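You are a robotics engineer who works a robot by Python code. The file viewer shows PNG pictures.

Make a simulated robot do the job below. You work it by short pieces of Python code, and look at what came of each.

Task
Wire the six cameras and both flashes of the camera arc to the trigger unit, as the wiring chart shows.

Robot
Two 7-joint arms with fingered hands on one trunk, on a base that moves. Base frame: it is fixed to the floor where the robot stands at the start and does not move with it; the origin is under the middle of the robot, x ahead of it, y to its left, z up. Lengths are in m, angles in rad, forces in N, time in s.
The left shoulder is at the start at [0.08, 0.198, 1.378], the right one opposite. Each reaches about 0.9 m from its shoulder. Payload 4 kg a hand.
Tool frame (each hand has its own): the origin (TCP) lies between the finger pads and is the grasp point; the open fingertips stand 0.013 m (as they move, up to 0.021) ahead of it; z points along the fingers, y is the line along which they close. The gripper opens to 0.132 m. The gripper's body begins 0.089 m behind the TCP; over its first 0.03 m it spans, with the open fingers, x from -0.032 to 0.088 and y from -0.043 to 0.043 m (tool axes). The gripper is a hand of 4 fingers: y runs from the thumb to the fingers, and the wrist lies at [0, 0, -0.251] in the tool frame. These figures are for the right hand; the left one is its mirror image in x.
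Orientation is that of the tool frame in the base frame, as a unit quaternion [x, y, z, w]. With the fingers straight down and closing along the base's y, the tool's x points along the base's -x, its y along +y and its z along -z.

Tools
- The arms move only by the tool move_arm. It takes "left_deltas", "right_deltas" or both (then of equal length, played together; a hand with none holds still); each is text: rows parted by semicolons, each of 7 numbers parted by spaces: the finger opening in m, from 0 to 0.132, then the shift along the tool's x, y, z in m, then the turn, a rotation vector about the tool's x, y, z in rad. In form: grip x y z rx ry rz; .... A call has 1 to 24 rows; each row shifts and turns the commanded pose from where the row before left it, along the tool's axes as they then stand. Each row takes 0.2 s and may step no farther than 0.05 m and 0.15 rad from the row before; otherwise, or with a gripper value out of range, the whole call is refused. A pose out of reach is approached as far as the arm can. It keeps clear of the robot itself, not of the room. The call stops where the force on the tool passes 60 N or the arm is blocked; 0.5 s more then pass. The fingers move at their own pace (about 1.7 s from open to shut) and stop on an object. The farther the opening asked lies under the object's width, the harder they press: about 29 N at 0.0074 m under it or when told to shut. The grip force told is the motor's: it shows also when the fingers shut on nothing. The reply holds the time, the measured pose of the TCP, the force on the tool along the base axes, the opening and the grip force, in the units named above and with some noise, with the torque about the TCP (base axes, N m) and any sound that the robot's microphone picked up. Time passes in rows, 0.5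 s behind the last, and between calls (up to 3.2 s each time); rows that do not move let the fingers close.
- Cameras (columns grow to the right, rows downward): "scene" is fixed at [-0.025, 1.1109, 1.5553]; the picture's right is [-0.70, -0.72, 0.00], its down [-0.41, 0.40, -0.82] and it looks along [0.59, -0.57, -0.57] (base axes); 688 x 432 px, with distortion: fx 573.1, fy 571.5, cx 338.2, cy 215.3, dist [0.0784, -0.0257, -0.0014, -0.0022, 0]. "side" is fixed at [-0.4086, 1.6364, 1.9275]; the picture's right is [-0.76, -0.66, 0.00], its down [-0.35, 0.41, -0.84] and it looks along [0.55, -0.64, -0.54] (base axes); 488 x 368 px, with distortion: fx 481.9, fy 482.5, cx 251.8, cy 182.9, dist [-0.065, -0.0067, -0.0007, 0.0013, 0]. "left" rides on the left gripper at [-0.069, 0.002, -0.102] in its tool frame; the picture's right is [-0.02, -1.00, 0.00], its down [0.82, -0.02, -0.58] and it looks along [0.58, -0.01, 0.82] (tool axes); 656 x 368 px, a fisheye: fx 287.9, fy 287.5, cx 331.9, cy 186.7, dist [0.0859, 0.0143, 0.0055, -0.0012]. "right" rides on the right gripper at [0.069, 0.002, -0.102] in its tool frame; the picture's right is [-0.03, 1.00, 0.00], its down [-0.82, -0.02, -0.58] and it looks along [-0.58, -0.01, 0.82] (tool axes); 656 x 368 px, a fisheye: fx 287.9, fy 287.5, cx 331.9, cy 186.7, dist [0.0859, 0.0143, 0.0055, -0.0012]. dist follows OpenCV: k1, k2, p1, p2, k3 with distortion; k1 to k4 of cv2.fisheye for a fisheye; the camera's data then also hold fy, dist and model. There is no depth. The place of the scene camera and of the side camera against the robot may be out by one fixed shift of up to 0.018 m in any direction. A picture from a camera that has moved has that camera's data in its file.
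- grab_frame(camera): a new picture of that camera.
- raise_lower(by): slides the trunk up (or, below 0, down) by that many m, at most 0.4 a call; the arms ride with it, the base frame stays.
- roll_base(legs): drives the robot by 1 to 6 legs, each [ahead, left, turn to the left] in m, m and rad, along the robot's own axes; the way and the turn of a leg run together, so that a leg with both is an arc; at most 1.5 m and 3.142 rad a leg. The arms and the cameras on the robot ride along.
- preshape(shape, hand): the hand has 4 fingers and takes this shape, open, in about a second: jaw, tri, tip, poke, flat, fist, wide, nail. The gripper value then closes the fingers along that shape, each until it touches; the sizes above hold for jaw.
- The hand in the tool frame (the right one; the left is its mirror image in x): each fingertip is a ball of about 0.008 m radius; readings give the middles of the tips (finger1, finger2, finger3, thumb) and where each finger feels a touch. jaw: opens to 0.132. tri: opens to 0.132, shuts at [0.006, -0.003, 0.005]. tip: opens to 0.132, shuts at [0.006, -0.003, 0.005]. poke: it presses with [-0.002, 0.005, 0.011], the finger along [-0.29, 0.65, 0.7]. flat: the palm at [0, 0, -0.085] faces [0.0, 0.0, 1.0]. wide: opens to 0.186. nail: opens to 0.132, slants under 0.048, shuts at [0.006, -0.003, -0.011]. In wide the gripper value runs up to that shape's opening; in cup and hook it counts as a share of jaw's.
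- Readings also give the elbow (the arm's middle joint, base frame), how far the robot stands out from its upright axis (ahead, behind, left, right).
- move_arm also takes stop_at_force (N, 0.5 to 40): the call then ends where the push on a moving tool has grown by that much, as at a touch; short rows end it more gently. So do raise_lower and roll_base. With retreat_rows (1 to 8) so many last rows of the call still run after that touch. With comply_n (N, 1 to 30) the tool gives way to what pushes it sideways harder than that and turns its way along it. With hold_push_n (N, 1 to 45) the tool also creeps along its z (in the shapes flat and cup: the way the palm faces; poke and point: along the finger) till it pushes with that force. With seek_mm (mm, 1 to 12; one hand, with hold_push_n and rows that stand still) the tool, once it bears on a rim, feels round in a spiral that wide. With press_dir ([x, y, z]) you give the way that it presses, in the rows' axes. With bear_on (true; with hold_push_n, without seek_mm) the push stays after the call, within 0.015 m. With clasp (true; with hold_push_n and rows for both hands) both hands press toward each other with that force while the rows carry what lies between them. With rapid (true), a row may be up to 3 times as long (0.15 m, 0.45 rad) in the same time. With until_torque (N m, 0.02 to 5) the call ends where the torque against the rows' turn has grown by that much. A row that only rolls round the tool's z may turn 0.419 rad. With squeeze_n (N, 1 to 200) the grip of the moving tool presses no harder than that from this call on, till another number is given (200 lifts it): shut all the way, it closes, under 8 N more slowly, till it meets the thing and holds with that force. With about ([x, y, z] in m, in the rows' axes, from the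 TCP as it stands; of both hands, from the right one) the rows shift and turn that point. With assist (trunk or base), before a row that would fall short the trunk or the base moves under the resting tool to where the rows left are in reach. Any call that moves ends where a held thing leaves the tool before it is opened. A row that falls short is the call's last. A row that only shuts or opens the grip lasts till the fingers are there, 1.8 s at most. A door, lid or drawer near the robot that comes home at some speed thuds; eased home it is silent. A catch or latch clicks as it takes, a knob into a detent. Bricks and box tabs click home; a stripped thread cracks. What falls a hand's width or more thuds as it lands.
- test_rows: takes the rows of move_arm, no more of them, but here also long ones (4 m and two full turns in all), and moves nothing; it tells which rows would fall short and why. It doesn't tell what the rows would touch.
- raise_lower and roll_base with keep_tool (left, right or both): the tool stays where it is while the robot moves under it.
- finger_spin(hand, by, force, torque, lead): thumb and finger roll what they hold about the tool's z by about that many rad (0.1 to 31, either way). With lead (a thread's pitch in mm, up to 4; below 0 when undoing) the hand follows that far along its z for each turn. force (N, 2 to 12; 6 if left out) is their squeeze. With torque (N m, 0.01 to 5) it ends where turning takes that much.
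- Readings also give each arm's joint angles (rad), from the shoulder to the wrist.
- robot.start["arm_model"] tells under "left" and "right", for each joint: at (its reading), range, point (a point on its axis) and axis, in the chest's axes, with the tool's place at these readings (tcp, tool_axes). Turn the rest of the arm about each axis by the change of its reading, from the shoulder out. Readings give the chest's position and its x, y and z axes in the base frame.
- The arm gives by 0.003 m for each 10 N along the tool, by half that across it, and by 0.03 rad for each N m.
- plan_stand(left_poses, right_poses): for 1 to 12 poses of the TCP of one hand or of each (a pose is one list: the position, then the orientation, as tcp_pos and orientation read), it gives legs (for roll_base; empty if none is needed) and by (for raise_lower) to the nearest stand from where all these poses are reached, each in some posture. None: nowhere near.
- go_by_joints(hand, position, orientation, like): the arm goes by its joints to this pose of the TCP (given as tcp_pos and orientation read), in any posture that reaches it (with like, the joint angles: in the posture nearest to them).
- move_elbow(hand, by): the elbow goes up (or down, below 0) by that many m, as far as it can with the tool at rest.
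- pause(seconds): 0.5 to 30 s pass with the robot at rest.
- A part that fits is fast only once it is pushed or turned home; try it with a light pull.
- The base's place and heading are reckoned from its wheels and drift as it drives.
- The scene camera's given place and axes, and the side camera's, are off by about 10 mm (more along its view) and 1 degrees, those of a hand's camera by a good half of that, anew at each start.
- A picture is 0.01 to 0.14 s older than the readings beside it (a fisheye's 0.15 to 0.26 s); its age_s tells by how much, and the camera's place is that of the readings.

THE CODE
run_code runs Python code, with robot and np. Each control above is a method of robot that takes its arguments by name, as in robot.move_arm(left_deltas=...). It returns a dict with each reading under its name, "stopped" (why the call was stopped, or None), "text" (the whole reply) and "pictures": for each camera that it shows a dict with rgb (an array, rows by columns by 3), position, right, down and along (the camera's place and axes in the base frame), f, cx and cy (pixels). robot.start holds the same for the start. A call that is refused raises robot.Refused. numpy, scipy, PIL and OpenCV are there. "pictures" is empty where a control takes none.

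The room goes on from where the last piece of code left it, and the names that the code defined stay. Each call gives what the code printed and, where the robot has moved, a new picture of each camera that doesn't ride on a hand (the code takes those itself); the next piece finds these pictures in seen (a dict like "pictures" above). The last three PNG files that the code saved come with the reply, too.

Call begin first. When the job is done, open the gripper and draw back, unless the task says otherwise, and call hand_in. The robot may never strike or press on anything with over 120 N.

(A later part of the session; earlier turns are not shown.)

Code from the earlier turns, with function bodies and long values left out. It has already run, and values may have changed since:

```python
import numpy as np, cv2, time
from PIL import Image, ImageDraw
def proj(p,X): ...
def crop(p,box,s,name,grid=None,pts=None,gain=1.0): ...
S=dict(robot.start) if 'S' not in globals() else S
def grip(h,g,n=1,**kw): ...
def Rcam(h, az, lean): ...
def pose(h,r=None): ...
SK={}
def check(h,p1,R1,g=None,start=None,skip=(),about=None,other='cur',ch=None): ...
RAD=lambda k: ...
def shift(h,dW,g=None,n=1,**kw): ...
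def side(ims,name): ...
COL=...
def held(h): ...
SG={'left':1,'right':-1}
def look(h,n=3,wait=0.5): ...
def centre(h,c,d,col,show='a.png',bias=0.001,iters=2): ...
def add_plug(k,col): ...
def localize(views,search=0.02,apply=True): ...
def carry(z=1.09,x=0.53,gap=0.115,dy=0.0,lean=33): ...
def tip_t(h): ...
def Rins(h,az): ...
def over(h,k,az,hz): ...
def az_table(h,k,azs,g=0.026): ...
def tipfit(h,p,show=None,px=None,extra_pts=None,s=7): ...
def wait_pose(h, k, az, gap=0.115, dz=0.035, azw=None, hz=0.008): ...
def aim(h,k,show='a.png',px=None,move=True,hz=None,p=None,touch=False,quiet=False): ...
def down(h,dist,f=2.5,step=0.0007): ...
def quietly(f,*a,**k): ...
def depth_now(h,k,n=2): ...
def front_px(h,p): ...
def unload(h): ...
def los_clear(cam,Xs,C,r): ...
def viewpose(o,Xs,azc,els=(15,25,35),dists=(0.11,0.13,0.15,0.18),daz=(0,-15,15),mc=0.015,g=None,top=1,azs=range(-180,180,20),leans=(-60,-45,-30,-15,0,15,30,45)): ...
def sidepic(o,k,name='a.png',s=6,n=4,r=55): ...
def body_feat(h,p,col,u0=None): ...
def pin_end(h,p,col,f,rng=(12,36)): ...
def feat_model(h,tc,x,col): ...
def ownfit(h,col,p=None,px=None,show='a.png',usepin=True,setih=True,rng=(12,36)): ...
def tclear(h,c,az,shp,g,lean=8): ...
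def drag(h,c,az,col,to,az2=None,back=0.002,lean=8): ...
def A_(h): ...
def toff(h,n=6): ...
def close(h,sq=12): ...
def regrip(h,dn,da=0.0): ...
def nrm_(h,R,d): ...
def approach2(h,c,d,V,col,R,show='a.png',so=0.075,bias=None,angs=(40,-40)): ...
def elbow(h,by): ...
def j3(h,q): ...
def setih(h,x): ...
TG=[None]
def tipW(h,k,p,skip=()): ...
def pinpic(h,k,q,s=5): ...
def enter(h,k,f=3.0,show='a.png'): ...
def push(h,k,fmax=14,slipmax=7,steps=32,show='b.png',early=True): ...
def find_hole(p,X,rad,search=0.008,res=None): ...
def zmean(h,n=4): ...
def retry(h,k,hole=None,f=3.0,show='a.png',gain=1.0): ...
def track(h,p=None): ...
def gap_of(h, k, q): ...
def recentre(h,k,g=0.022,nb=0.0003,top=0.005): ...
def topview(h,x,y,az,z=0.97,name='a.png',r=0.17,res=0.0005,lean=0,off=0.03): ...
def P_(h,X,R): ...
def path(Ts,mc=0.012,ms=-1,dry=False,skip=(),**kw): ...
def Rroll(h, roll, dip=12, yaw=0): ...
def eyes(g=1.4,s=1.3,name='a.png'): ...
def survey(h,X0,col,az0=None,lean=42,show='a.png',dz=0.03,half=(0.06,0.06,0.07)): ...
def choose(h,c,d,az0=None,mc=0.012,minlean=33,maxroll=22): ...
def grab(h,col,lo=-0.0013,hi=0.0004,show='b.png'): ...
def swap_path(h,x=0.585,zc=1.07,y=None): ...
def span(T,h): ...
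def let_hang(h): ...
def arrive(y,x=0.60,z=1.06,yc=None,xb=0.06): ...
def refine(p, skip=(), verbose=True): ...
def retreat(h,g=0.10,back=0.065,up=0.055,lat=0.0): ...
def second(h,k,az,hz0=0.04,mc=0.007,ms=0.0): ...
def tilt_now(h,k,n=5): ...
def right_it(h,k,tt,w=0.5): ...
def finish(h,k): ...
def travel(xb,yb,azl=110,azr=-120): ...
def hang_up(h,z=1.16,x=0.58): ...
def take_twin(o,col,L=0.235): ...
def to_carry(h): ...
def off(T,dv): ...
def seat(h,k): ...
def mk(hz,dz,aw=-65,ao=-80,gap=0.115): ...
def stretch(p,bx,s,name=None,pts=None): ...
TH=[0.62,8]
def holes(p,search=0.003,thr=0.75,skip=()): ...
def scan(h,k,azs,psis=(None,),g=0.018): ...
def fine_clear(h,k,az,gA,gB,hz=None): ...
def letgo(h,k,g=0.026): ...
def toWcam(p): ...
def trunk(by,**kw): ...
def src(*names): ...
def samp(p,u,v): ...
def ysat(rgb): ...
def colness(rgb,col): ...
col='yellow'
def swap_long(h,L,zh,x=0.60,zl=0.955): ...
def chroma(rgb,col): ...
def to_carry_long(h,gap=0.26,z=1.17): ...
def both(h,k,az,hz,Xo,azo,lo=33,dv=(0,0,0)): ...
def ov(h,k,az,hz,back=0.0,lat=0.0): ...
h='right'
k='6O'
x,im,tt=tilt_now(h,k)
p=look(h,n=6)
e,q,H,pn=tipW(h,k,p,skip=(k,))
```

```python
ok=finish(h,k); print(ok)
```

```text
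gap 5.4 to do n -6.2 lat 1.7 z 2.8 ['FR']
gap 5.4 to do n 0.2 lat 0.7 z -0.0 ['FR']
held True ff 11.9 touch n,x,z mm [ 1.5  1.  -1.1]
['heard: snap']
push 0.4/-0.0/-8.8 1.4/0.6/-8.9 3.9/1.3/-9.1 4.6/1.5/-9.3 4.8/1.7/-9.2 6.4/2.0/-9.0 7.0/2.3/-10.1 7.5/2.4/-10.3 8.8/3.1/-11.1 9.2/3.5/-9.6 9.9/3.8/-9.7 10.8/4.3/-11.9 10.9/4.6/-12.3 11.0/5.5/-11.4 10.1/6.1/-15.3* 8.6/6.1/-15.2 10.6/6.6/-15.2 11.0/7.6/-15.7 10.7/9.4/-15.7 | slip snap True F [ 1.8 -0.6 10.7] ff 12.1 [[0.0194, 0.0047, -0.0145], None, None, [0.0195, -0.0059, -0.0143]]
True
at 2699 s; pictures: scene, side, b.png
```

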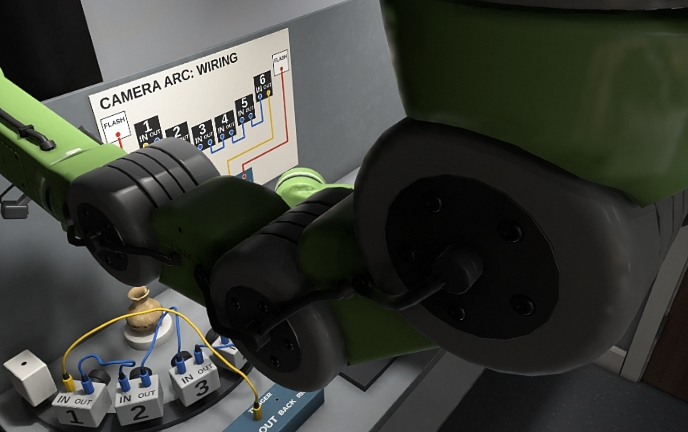

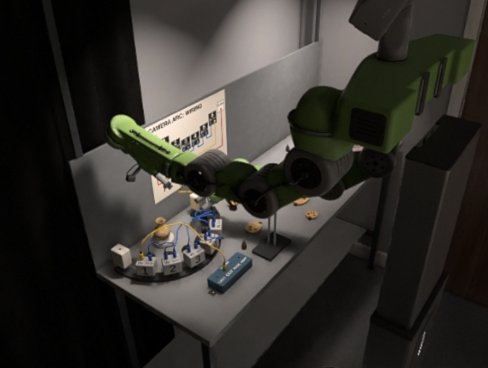

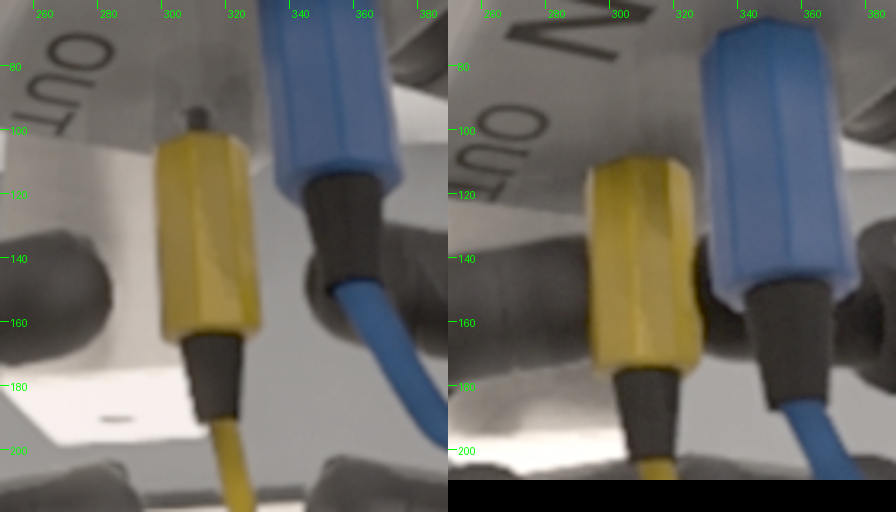

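```python
TH[:]=[0.62,8]; print(letgo(h,k,0.026)); grip(h,0.045); a,b=eyes()
```

```text
None
at 2710 s; pictures: scene, side, a.png
```

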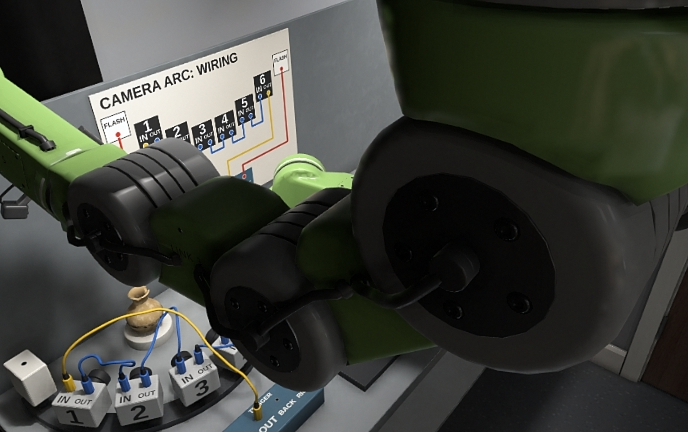

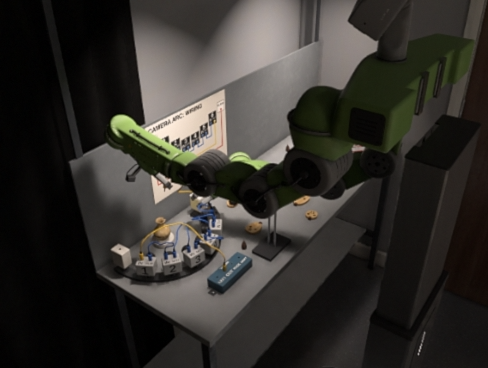

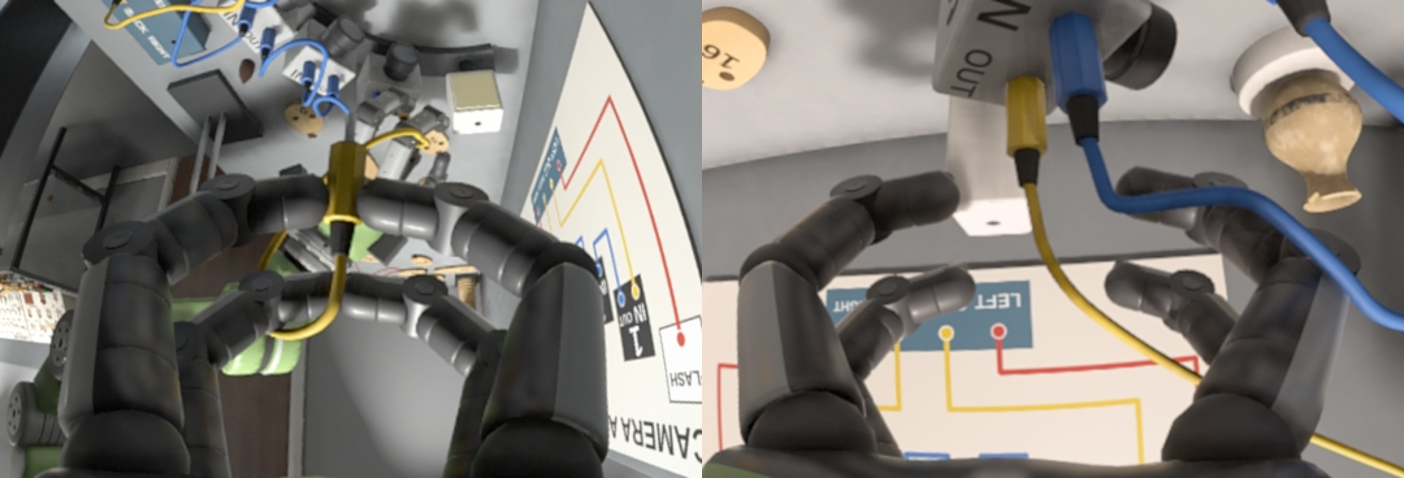

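```python
r=shift(h,[-0.012,-0.008,0.045],n=16,stop_at_force=2.5); print(r['stopped']); a=look(h,n=2)
if not r['stopped']: r=shift(h,[-0.035,-0.03,0.04],n=16,stop_at_force=2.5); print(r['stopped'])
b=look(h,n=2); side([crop(q,(60,0,600,368),1.3,None,gain=1.4) for q in (a,b)],'a.png'); print(S['left_finger_force'])
```

```text
None
None
4.7
at 2719 s; pictures: scene, side, a.png
```

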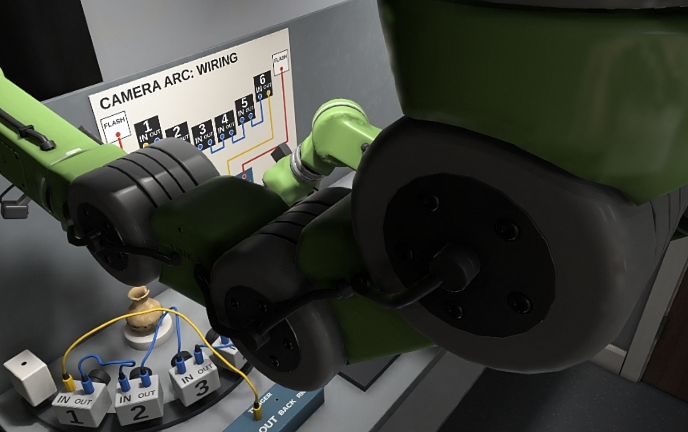

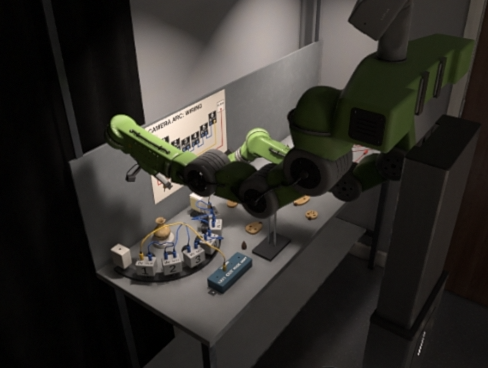

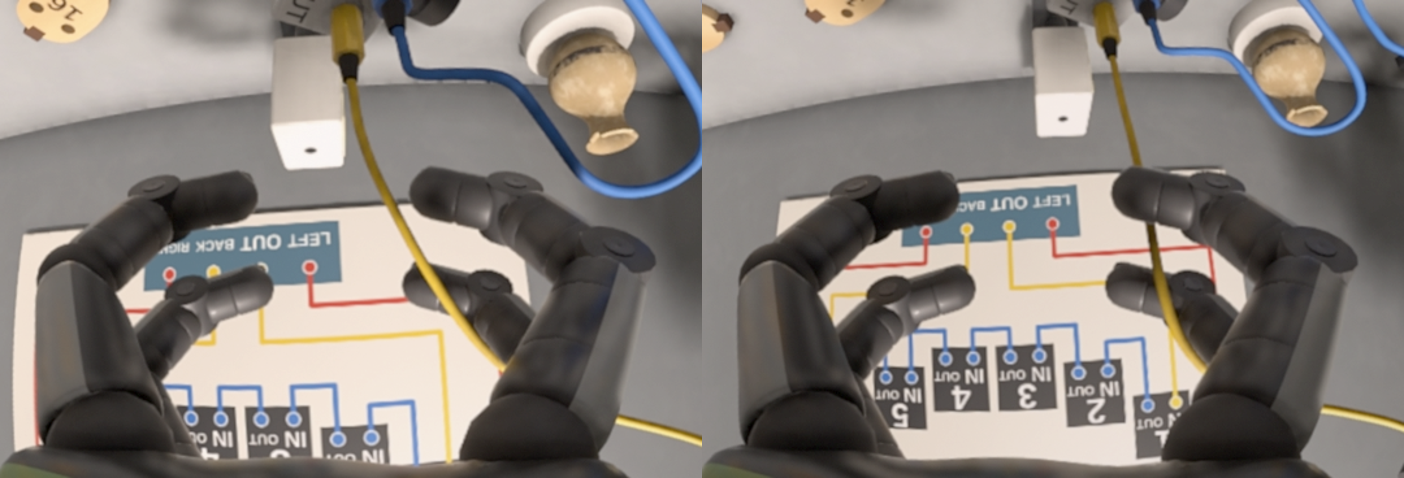

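```python
p,R=pose(h); dv=np.array([0.01,-0.065,0])-R[:,2]*0.01; print(check(h,p+dv,R)[:3])
r=shift(h,dv,n=16,stop_at_force=2.0); print(r['stopped']); a,b=eyes(); print(S['left_finger_force'])
```

```text
(np.float64(0.0783091635625402), 'rod1', np.float64(2.761918047286467e-06))
   >> stopped in row 8 (right hand): the force on the tool changed by as much as was asked; the commanded pose now lies on the row's line, as far along as the tool got
STOPPED stopped in row 8 (right hand): the force on the tool changed by as much as was asked; the commanded pose now lies on the row's line, as far along as the tool got
stopped in row 8 (right hand): the force on the tool changed by as much as was asked; the commanded pose now lies on the row's line, as far along as the tool got
5.1
at 2721 s; pictures: scene, side, a.png
```

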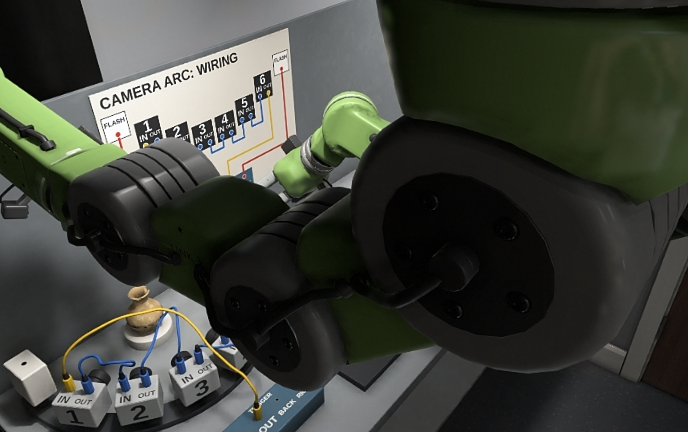

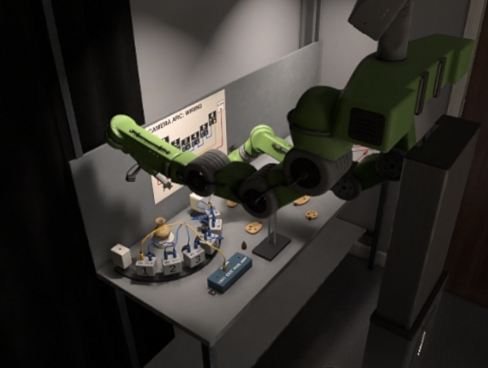

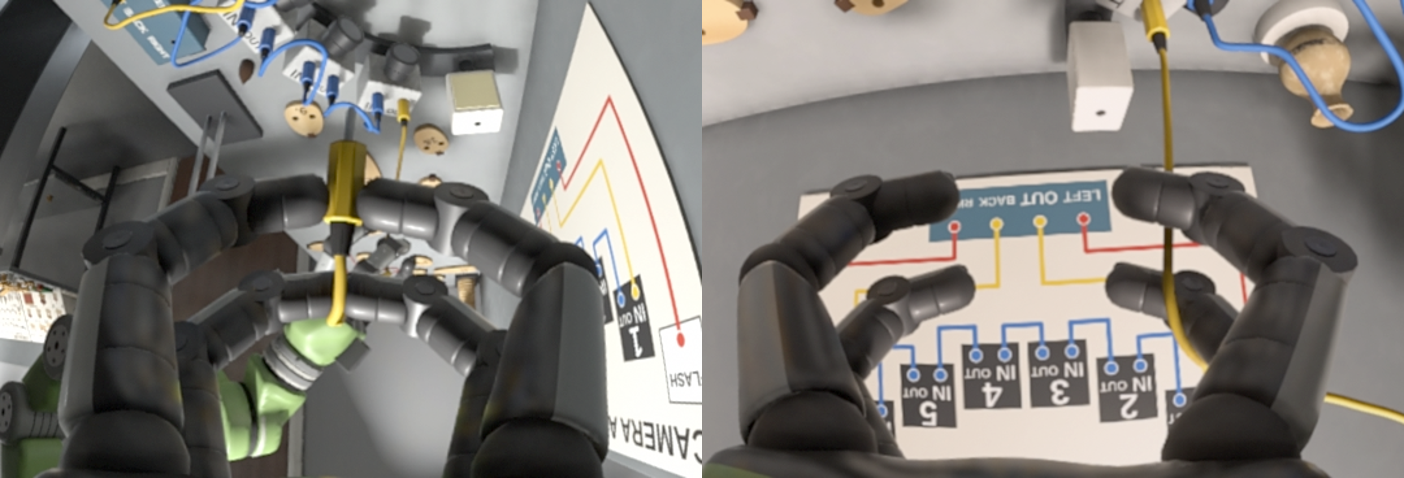

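```python
print(A_(h)); r=shift(h,[0.0,0.065,0.0],n=13,stop_at_force=4); print(r['stopped'])
grip(h,0.105); grip(h,0.105,n=2); a,b=eyes(); print(S['left_finger_force'],held('left'),A_(h))
```

```text
[0.6839 0.5263 1.0201]
None
5.5 True [0.6823 0.5915 1.0211]
at 2727 s; pictures: scene, side, a.png
```

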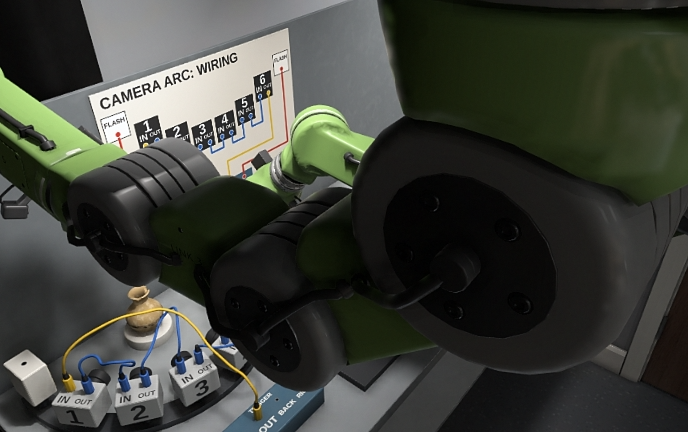

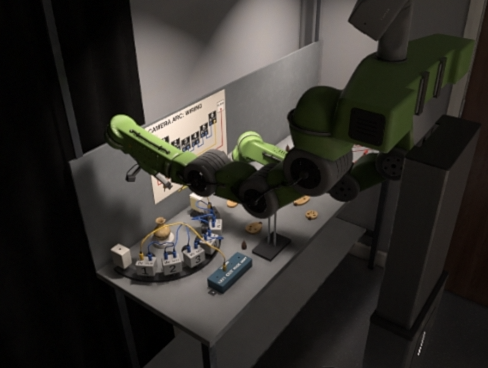

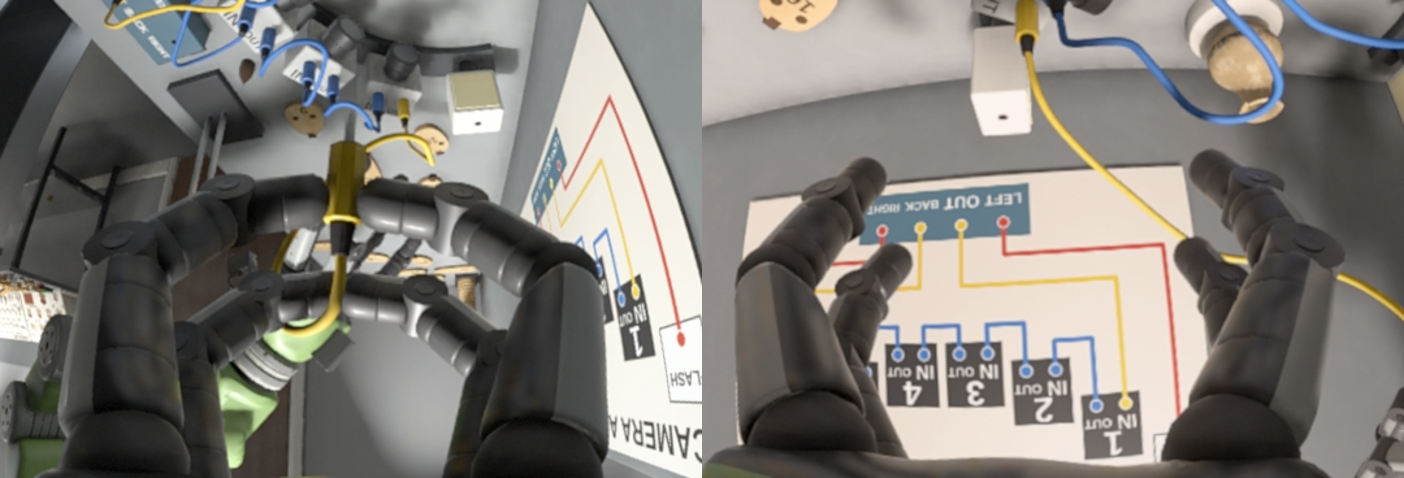

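```python
r=shift(h,[-0.035,-0.01,0.05],n=14,stop_at_force=2.5); print(r['stopped'])
assert not r['stopped']
path([{'right':P_('right',[0.61,0.50,1.12],Rcam('right',-150,30))},{'right':P_('right',[0.58,0.50,1.10],Rcam('right',-105,25))}],ms=0.0)
h='left'; o='right'; k='TB'; TG[0]=None
path([{h:P_(h,[0.63,0.76,1.14],Rcam(h,100,32))},{h:P_(h,[0.54,0.71,1.08],Rcam(h,125,32))}],ms=0.0)
a,b=eyes(); x,im=ownfit(h,col,p=a,show=None)
az_table(h,k,(110,120,130,135,140,150))
for az in (120,130,135,140,150): print(az,fine_clear(h,k,az,0.012,0.0),fine_clear(h,k,az,0.026,0.026))
```

```text
None
path ok ff 6.2 0.0 True False
path ok ff 5.6 0.0 True False
(body only psi 42.3) left own: psi 43.1 side -0.3 s 6.9 n -0.9 y -0.6 | vf 107.4 vb 168.2 w 26.7 27.5 end [326.9  82.1] sc 0.62 res [-0.4  0.1  0.1  0.  -0.1 -0. ]
az 110 clear 0.0203 pTO | top 0.0102 trig | sight 0.006 | ik 0.0000 q5-7 [ 1.18 -1.54 -2.47]
az 120 clear 0.0168 pTO | top 0.0102 trig | sight 0.012 | ik 0.0000 q5-7 [ 1.07 -1.37 -2.36]
az 130 clear 0.0125 pTO | top 0.0102 trig | sight 0.018 | ik 0.0000 q5-7 [ 0.93 -1.19 -2.21]
az 135 clear 0.0098 pTO | top 0.0102 trig | sight 0.020 | ik 0.0001 q5-7 [ 0.84 -1.11 -2.11]
az 140 clear 0.0066 pTO | top 0.0102 trig | sight 0.022 | ik 0.0001 q5-7 [ 0.73 -1.03 -1.99]
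az 150 clear -0.0000 pTO | top 0.0102 trig | sight 0.026 | ik 0.0001 q5-7 [ 0.48 -0.91 -1.68]
120 14.1pTO 16.5pTO
130 8.0pTO 11.5pTO
135 4.8pTO 8.7pTO
140 1.7pTO 5.4pTO
150 -4.5pTO -0.9pTO
at 2739 s; pictures: scene, side, a.png
```

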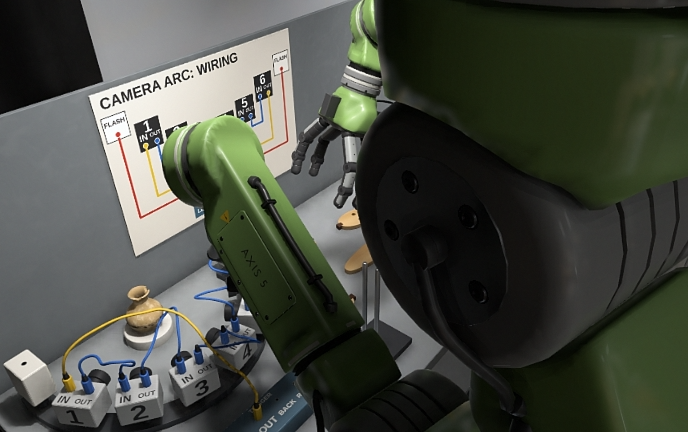

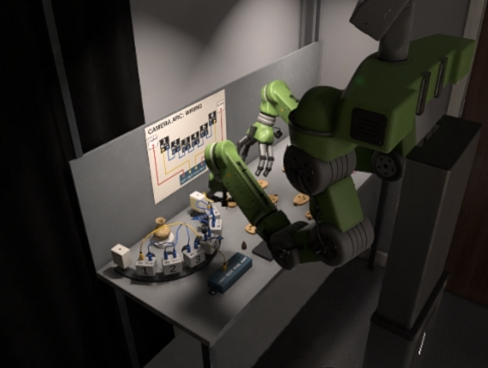

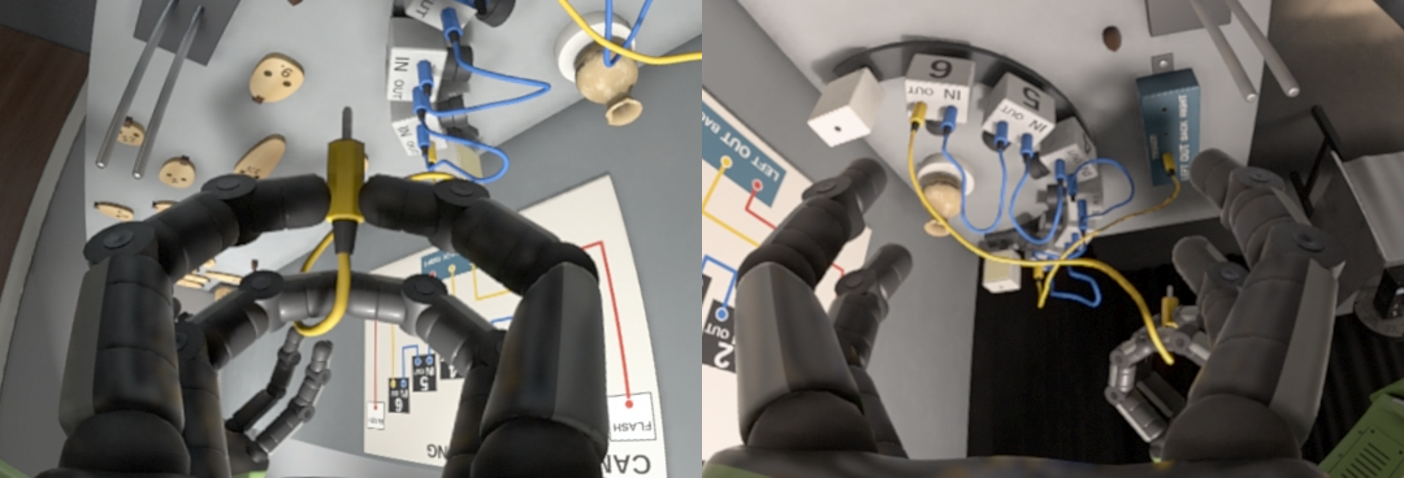

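```python
az=128; TG[0]=k
def ovd(h,k,az,hz,dv):
    p,R=over(h,k,az,hz); return {h:(p+np.array([dv[0],dv[1],0]),R)}
Ts=[ovd(h,k,az,0.12,(-0.03,-0.04)),ovd(h,k,az,0.025,(-0.035,-0.04))]
path(Ts+[ovd(h,k,az,0.015,(0,0))],dry=True); path(Ts,ms=0.0,mc=0.008)
a,b=eyes(); q,H=refine(a); x,im=ownfit(h,col,p=a,show=None)
```

```text
0 [0.0767, 'rod1', 0.0, 0.0713] {'left': array([-0.25, -0.74,  0.87,  1.74,  0.89, -1.49, -1.79])}
1 [0.0383, 'rTO', 0.0, 0.0759] {'left': array([-0.26, -0.65,  0.67,  1.59,  0.84, -1.2 , -2.02])}
2 [0.017, 'rTO', 0.0, 0.0903] {'left': array([-0.08, -0.55,  0.65,  1.5 ,  0.96, -1.3 , -2.17])}
path ok ff 5.4 0.1 True False
(body only psi 44.5) left own: psi 43.9 side 0.2 s 6.8 n -0.8 y -0.8 | vf 106.8 vb 168.4 w 27.5 26.0 end [326.8  81.5] sc 0.55 res [ 0.2 -0.1 -0.1  0.1 -0.2  0. ]
at 2743 s; pictures: scene, side, a.png
```

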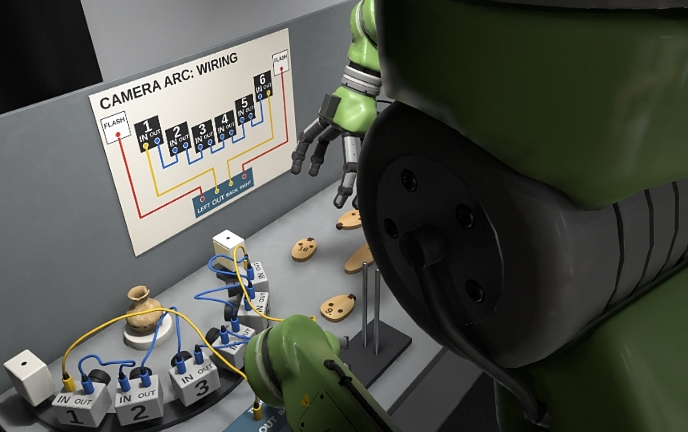

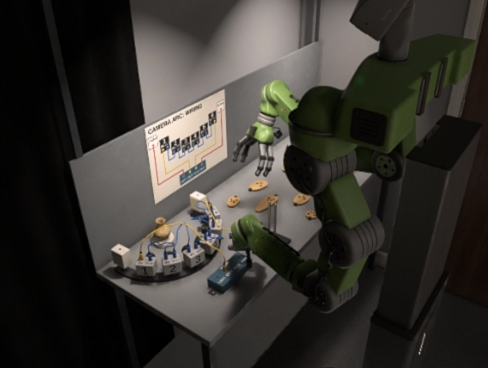

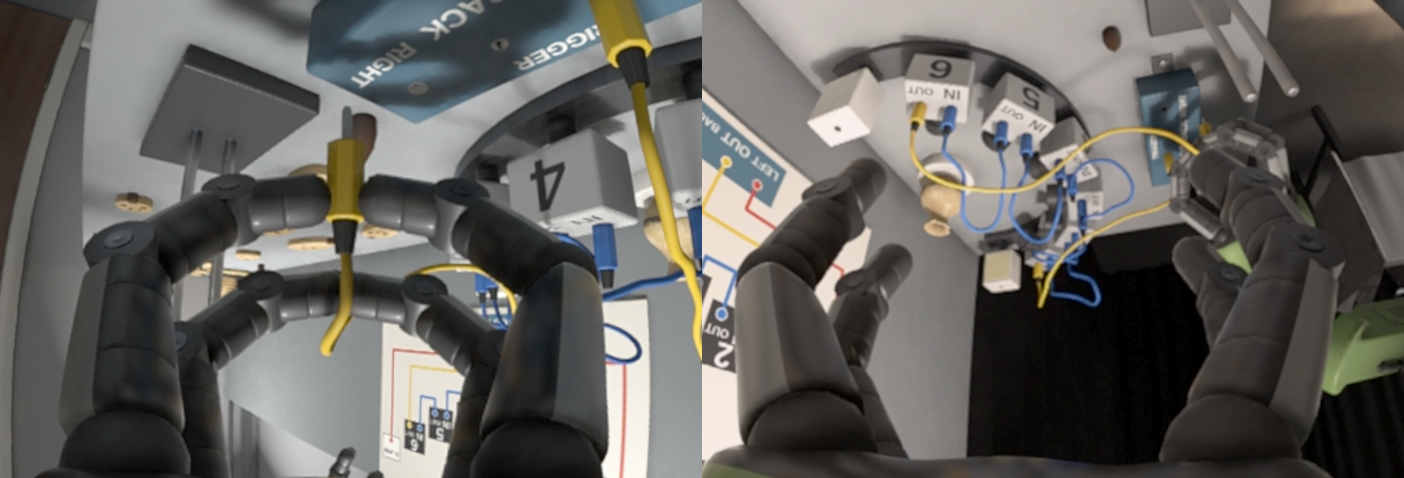

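```python
path([ovd(h,k,az,0.018,(0.0,-0.012)),ovd(h,k,az,0.012,(0,0))],ms=0.0,mc=0.007,ds=0.008,stop_at_force=3)
p=look(h,n=5); x,im=ownfit(h,col,p=p,show=None); q,H=refine(p); print(find_hole(q,SK[k],RAD(k),0.005),find_hole(q,SK['TR'],RAD('TR'),0.005))
side([im,stretch(p,(285,40,375,125),6,pts=proj(q,SK[k][None])),crop(p,(160,0,560,368),1.4,None,gain=1.3)],'a.png')
```

```text
path ok ff 5.2 0.2 True False
(body only psi 44.7) left own: psi 40.2 side -0.3 s 6.6 n -0.6 y -0.5 | vf 106.7 vb 168.4 w 26.8 25.8 end [326.7  84.8] sc 0.34 res [ 2.3 -0.4 -0.3  0.  -0.1 -0. ]
left sees ['TB'] err [0.02] nudge [-0.5  0.2 -0.8  0.7  0.8 -0.3]
(array([321.0722,  63.78  ]), 0.6429558396339417, 17.290790557861328, array([0.5078, 0.738 , 0.8548])) (array([276.7236,  97.0055]), 0.17293483018875122, 11.265388488769531, array([0.5076, 0.6992, 0.8547]))
at 2748 s; pictures: scene, side, a.png
```

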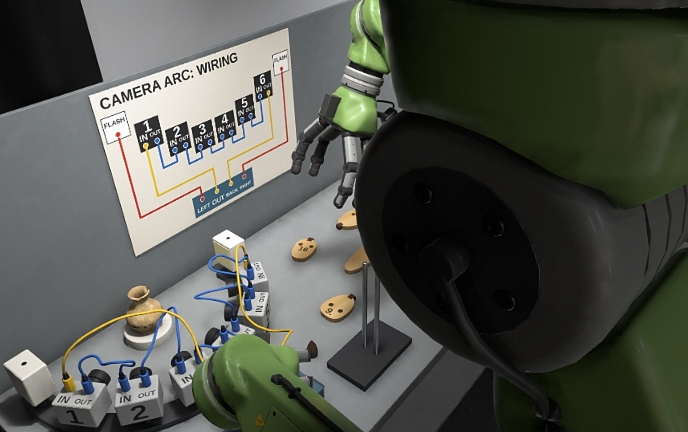

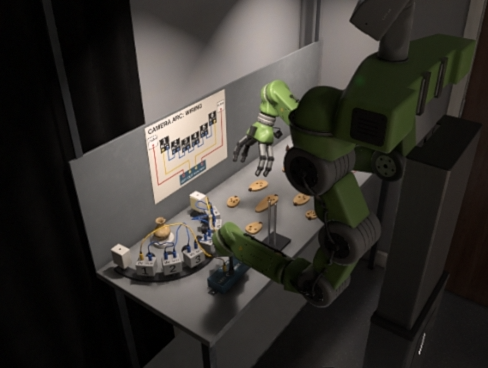

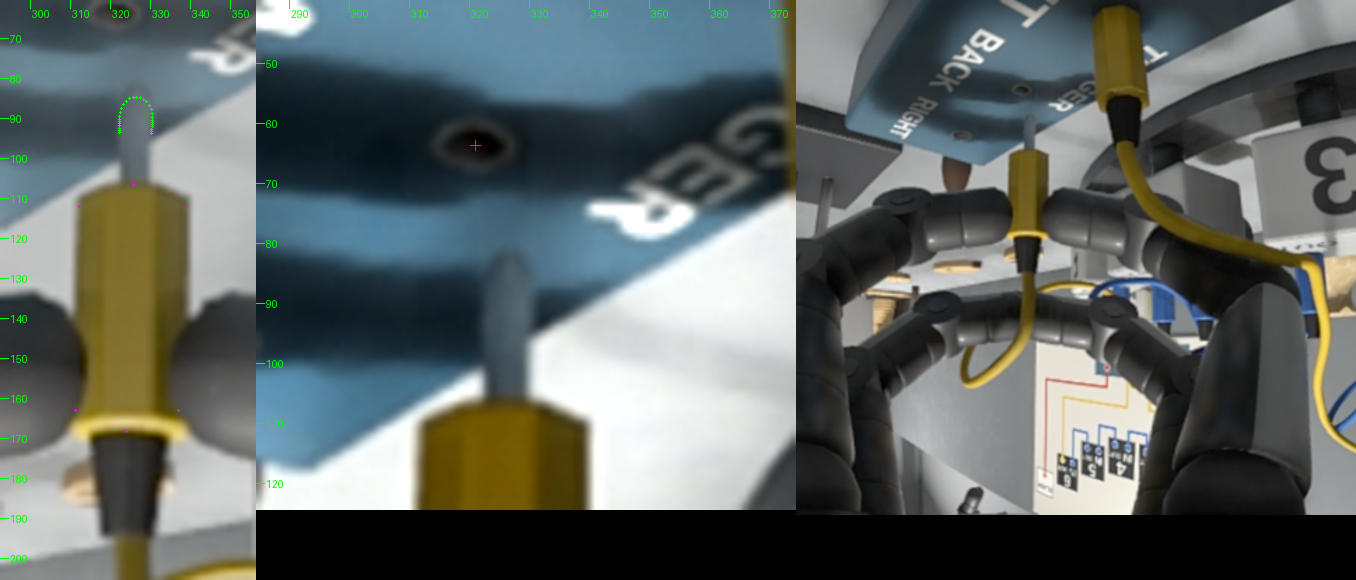

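```python
x,im=ownfit(h,col,p=p,px=(326.6,81.3),show=None); TH[:]=[0.5,6]
path([{h:over(h,k,az,0.010)}],ms=0.0,mc=0.006,ds=0.004,stop_at_force=3); e=enter(h,k)
```

```text
(body only psi 44.7) left own: psi 44.1 side -0.0 s 6.8 n -0.8 y -0.6 | vf 106.7 vb 168.4 w 26.8 25.8 end [326.6  81.3] sc 0.34 res [ 0.2 -0.1 -0.1  0.1 -0.1  0. ]
path ok ff 4.9 0.1 True False
tip [0.43 4.16 7.15] False 0
tip [ 0.99 -0.47  6.65] False 0
tip [0.12 0.91 3.89] False 0
tip [ 0.01 -0.36  3.15] False 0
down: stopped in row 13 (l F [0.6 0.5 0.2] ff 5.3 True
now tip [-0.45  0.13 -3.31] pinch [-1.5  0.4 29.5]
at 2758 s; pictures: scene, side, a.png
```

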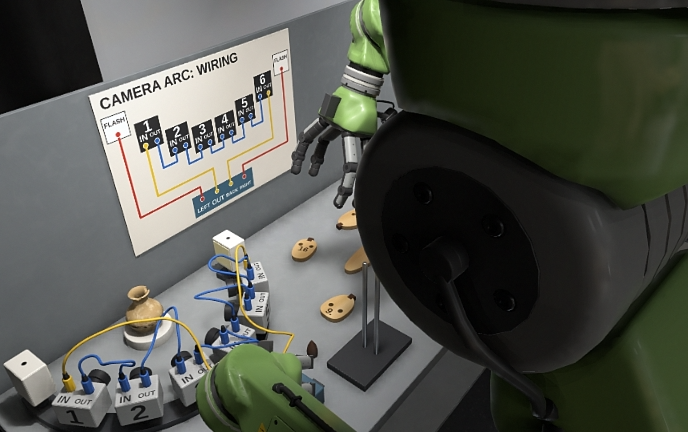

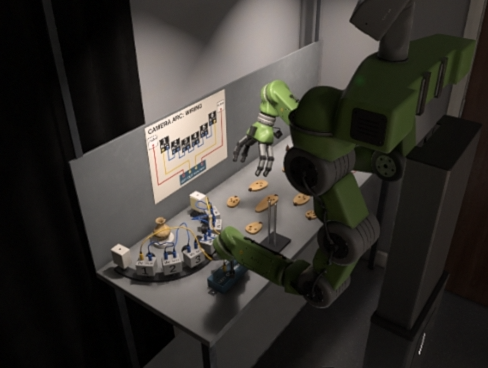

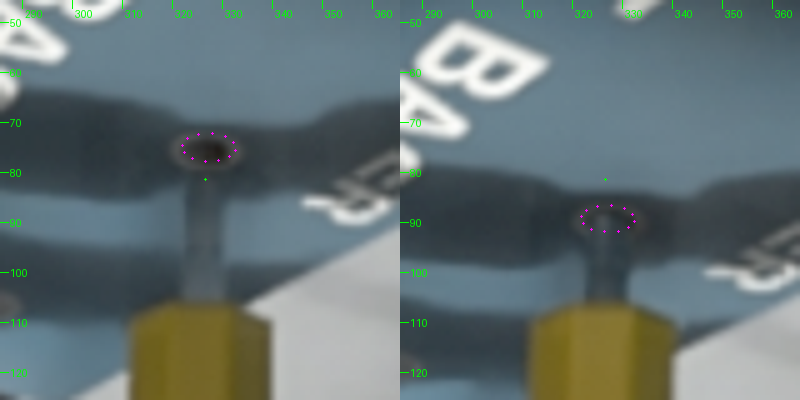

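```python
grip(h,0.0,n=4,squeeze_n=13); print(S[h+'_finger_force'],toff(h,2))
snap,why,F=push(h,k,fmax=6.5,slipmax=4,steps=12,early=False)
p=look(h,n=4); e,q,H,pn=tipW(h,k,p,skip=(k,)); print((e*1000).round(2),gap_of(h,k,q)[0],toff(h,2))
```

```text
5.9 (np.float64(0.00040351468453848026), np.float64(0.0009250000000000022), np.float64(0.00037500000000000033))
push 1.7/0.4/-3.4 2.8/1.8/-3.1 3.1/1.6/-6.1 3.1/1.7/-6.3 3.6/1.6/-6.8 6.2/2.0/-5.8 6.5/2.0/-5.8 7.1/2.3/-7.6 | force snap False F [-1.  -0.2  7.1] ff 12.9 [[-0.0195, 0.0048, -0.0087], None, None, [-0.0199, -0.0061, -0.009]]
[-1.41  0.14 -8.84] 0.00569457360795906 (np.float64(-0.0009458575219935705), np.float64(0.0012500000000000011), np.float64(0.0026500000000000013))
at 2769 s; pictures: scene, side, b.png
```

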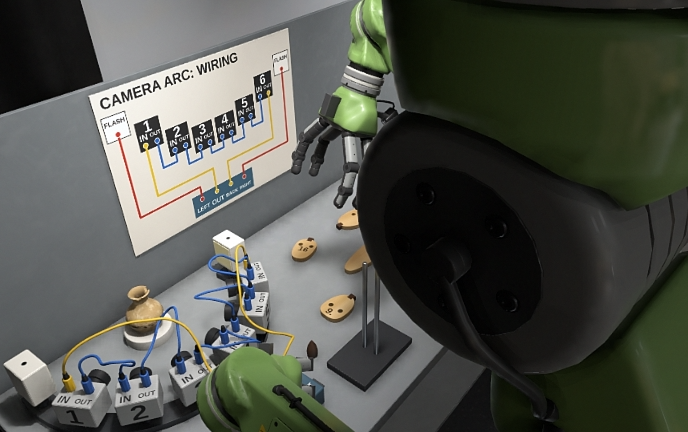

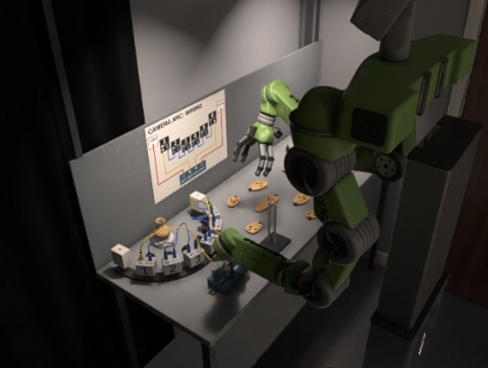

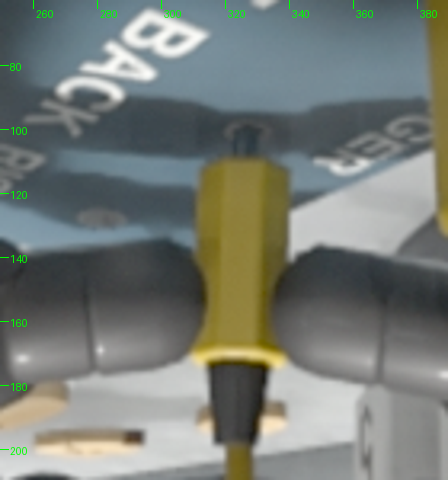

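```python
snap,why,F=push(h,k,fmax=14,slipmax=6,early=False)
```

```text
['heard: snap']
push 8.1/0.2/-9.1 9.6/0.5/-9.0 10.2/0.8/-10.7 10.2/0.8/-10.7 11.5/1.2/-10.4 8.8/1.5/-13.5* 9.3/2.0/-15.5 10.4/2.1/-15.4 11.8/2.2/-15.6 14.3/2.8/-15.6 | force snap True F [-1.9 -0.4 14.3] ff 12.9 [[-0.0202, 0.0048, -0.0066], None, None, [-0.0191, -0.0066, -0.0086]]
at 2778 s; pictures: scene, side, b.png
```

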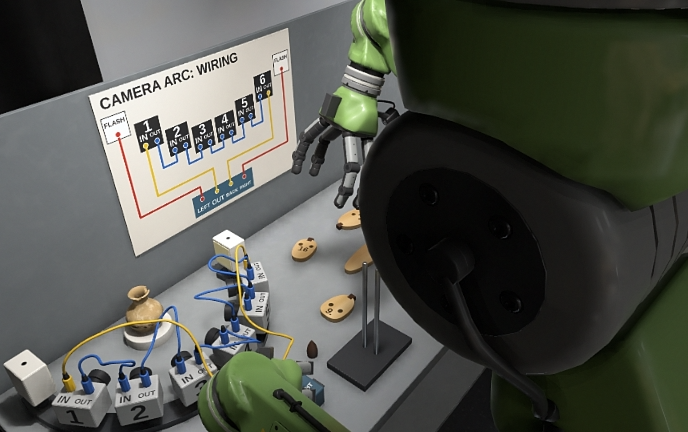

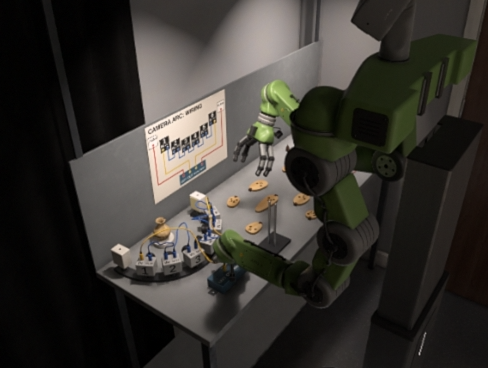

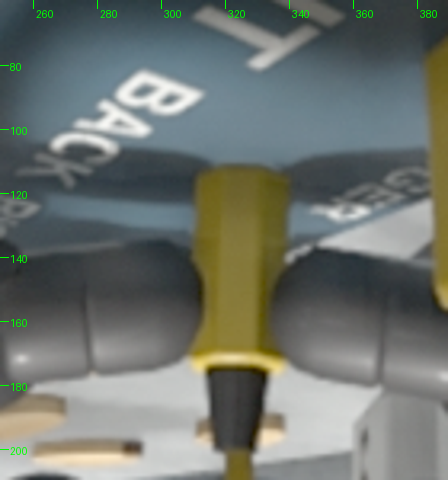

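```python
TH[:]=[0.62,8]; print(letgo(h,k,0.026)); grip(h,0.045); a,b=eyes()
```

```text
None
at 2788 s; pictures: scene, side, a.png
```

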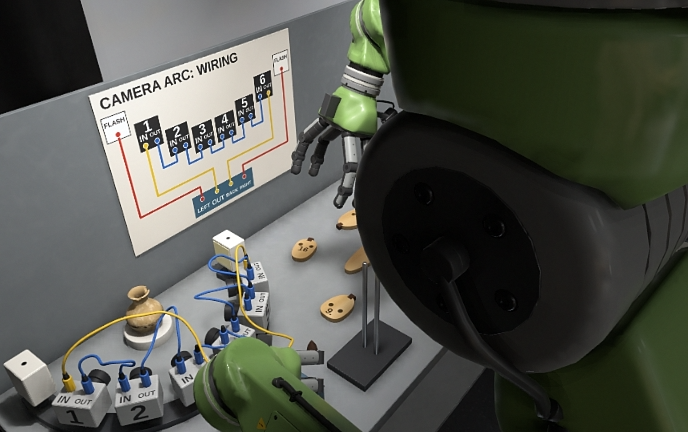

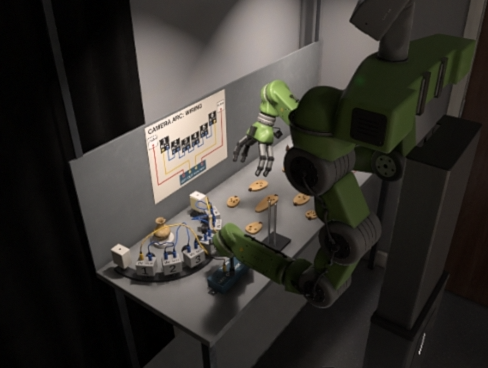

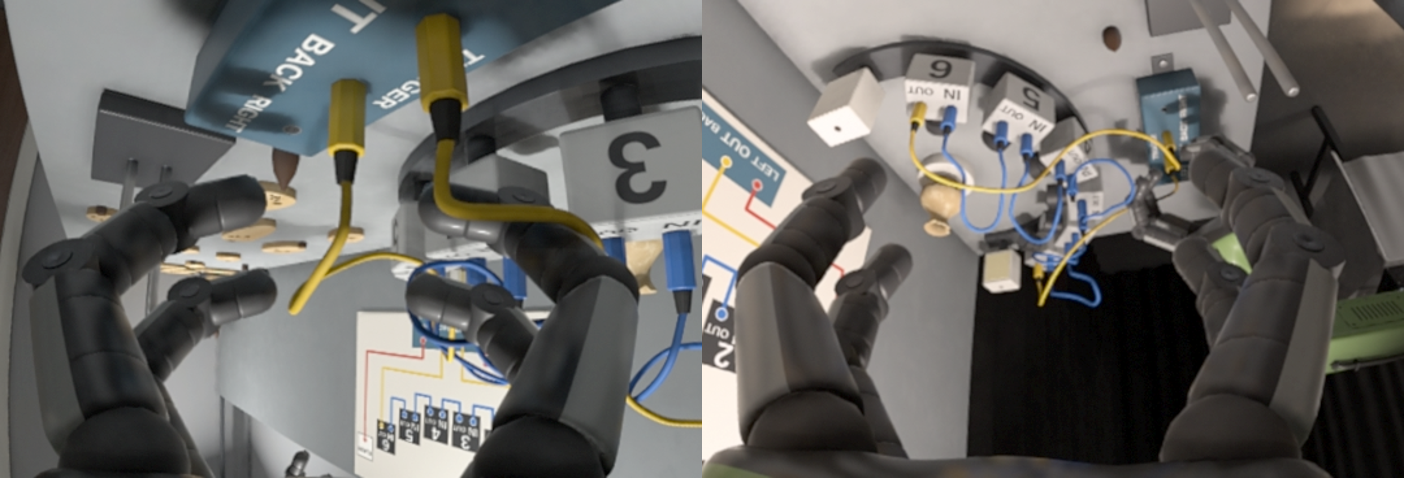

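```python
p,R=pose(h); r=shift(h,-R[:,2]*0.03+[-0.005,0,0.018],n=16,stop_at_force=2.0); print(r['stopped']); a=look(h,n=2)
if not r['stopped']: r=shift(h,[-0.025,0.015,0.05],n=16,stop_at_force=2.0); print(r['stopped'])
b=look(h,n=2); side([crop(q,(60,0,600,368),1.3,None,gain=1.4) for q in (a,b)],'a.png')
```

```text
None
None
at 2796 s; pictures: scene, side, a.png
```

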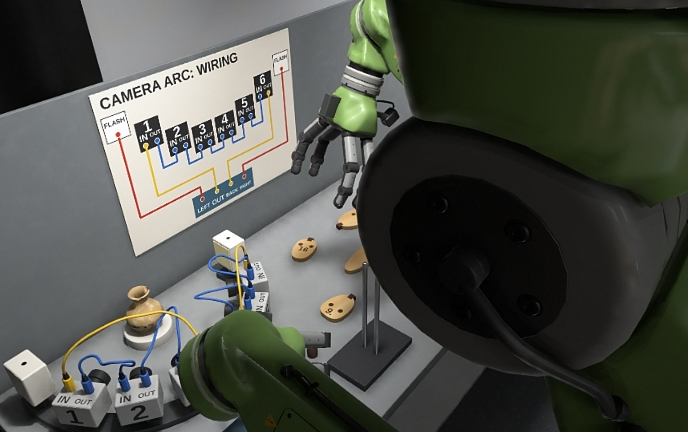

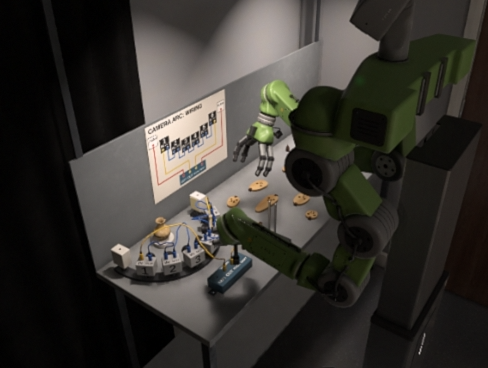

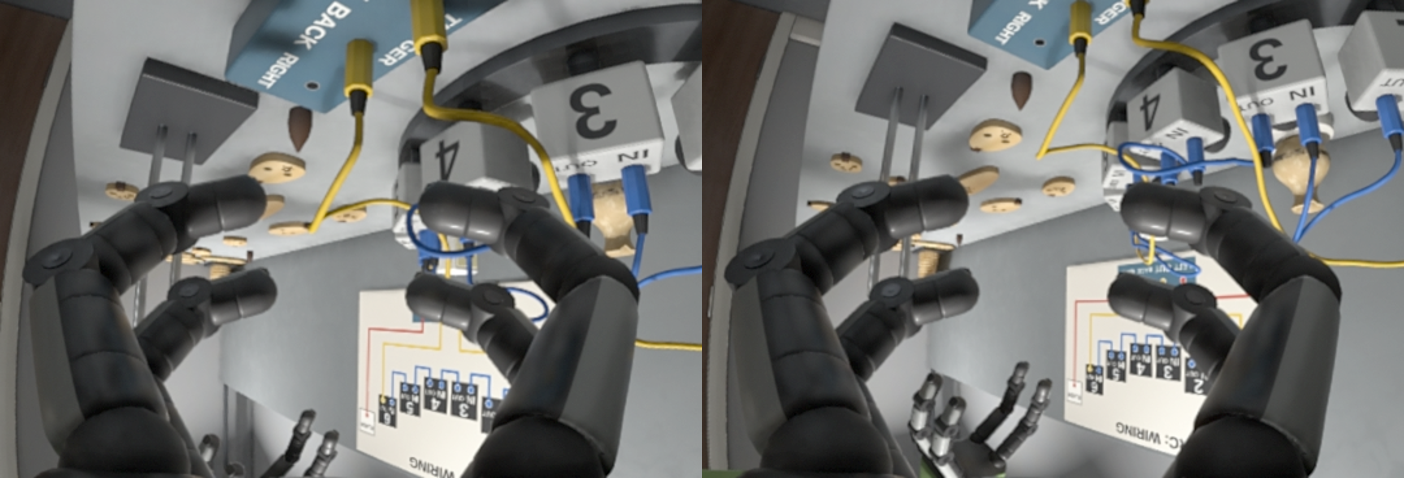

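```python
shift(h,[0,0,0.08],n=10,stop_at_force=2.5); grip('right',0.045)
path([{'left':P_('left',[0.55,0.80,1.14],Rcam('left',115,25))}])
travel(0.0,-0.05); col='red'; COL[0]='red'; h='right'; o='left'; s=SG[h]
a=topview(h,0.52,-0.28,-120,z=1.0,r=0.22,res=0.0005,off=0.06); b=a
```

```text
path ok ff 0.1 0.0 False False
path ok ff 0.1 0.0 False False
base [ 0.0003 -0.0552  0.0064] None
at 2815 s; pictures: scene, side, a.png
```

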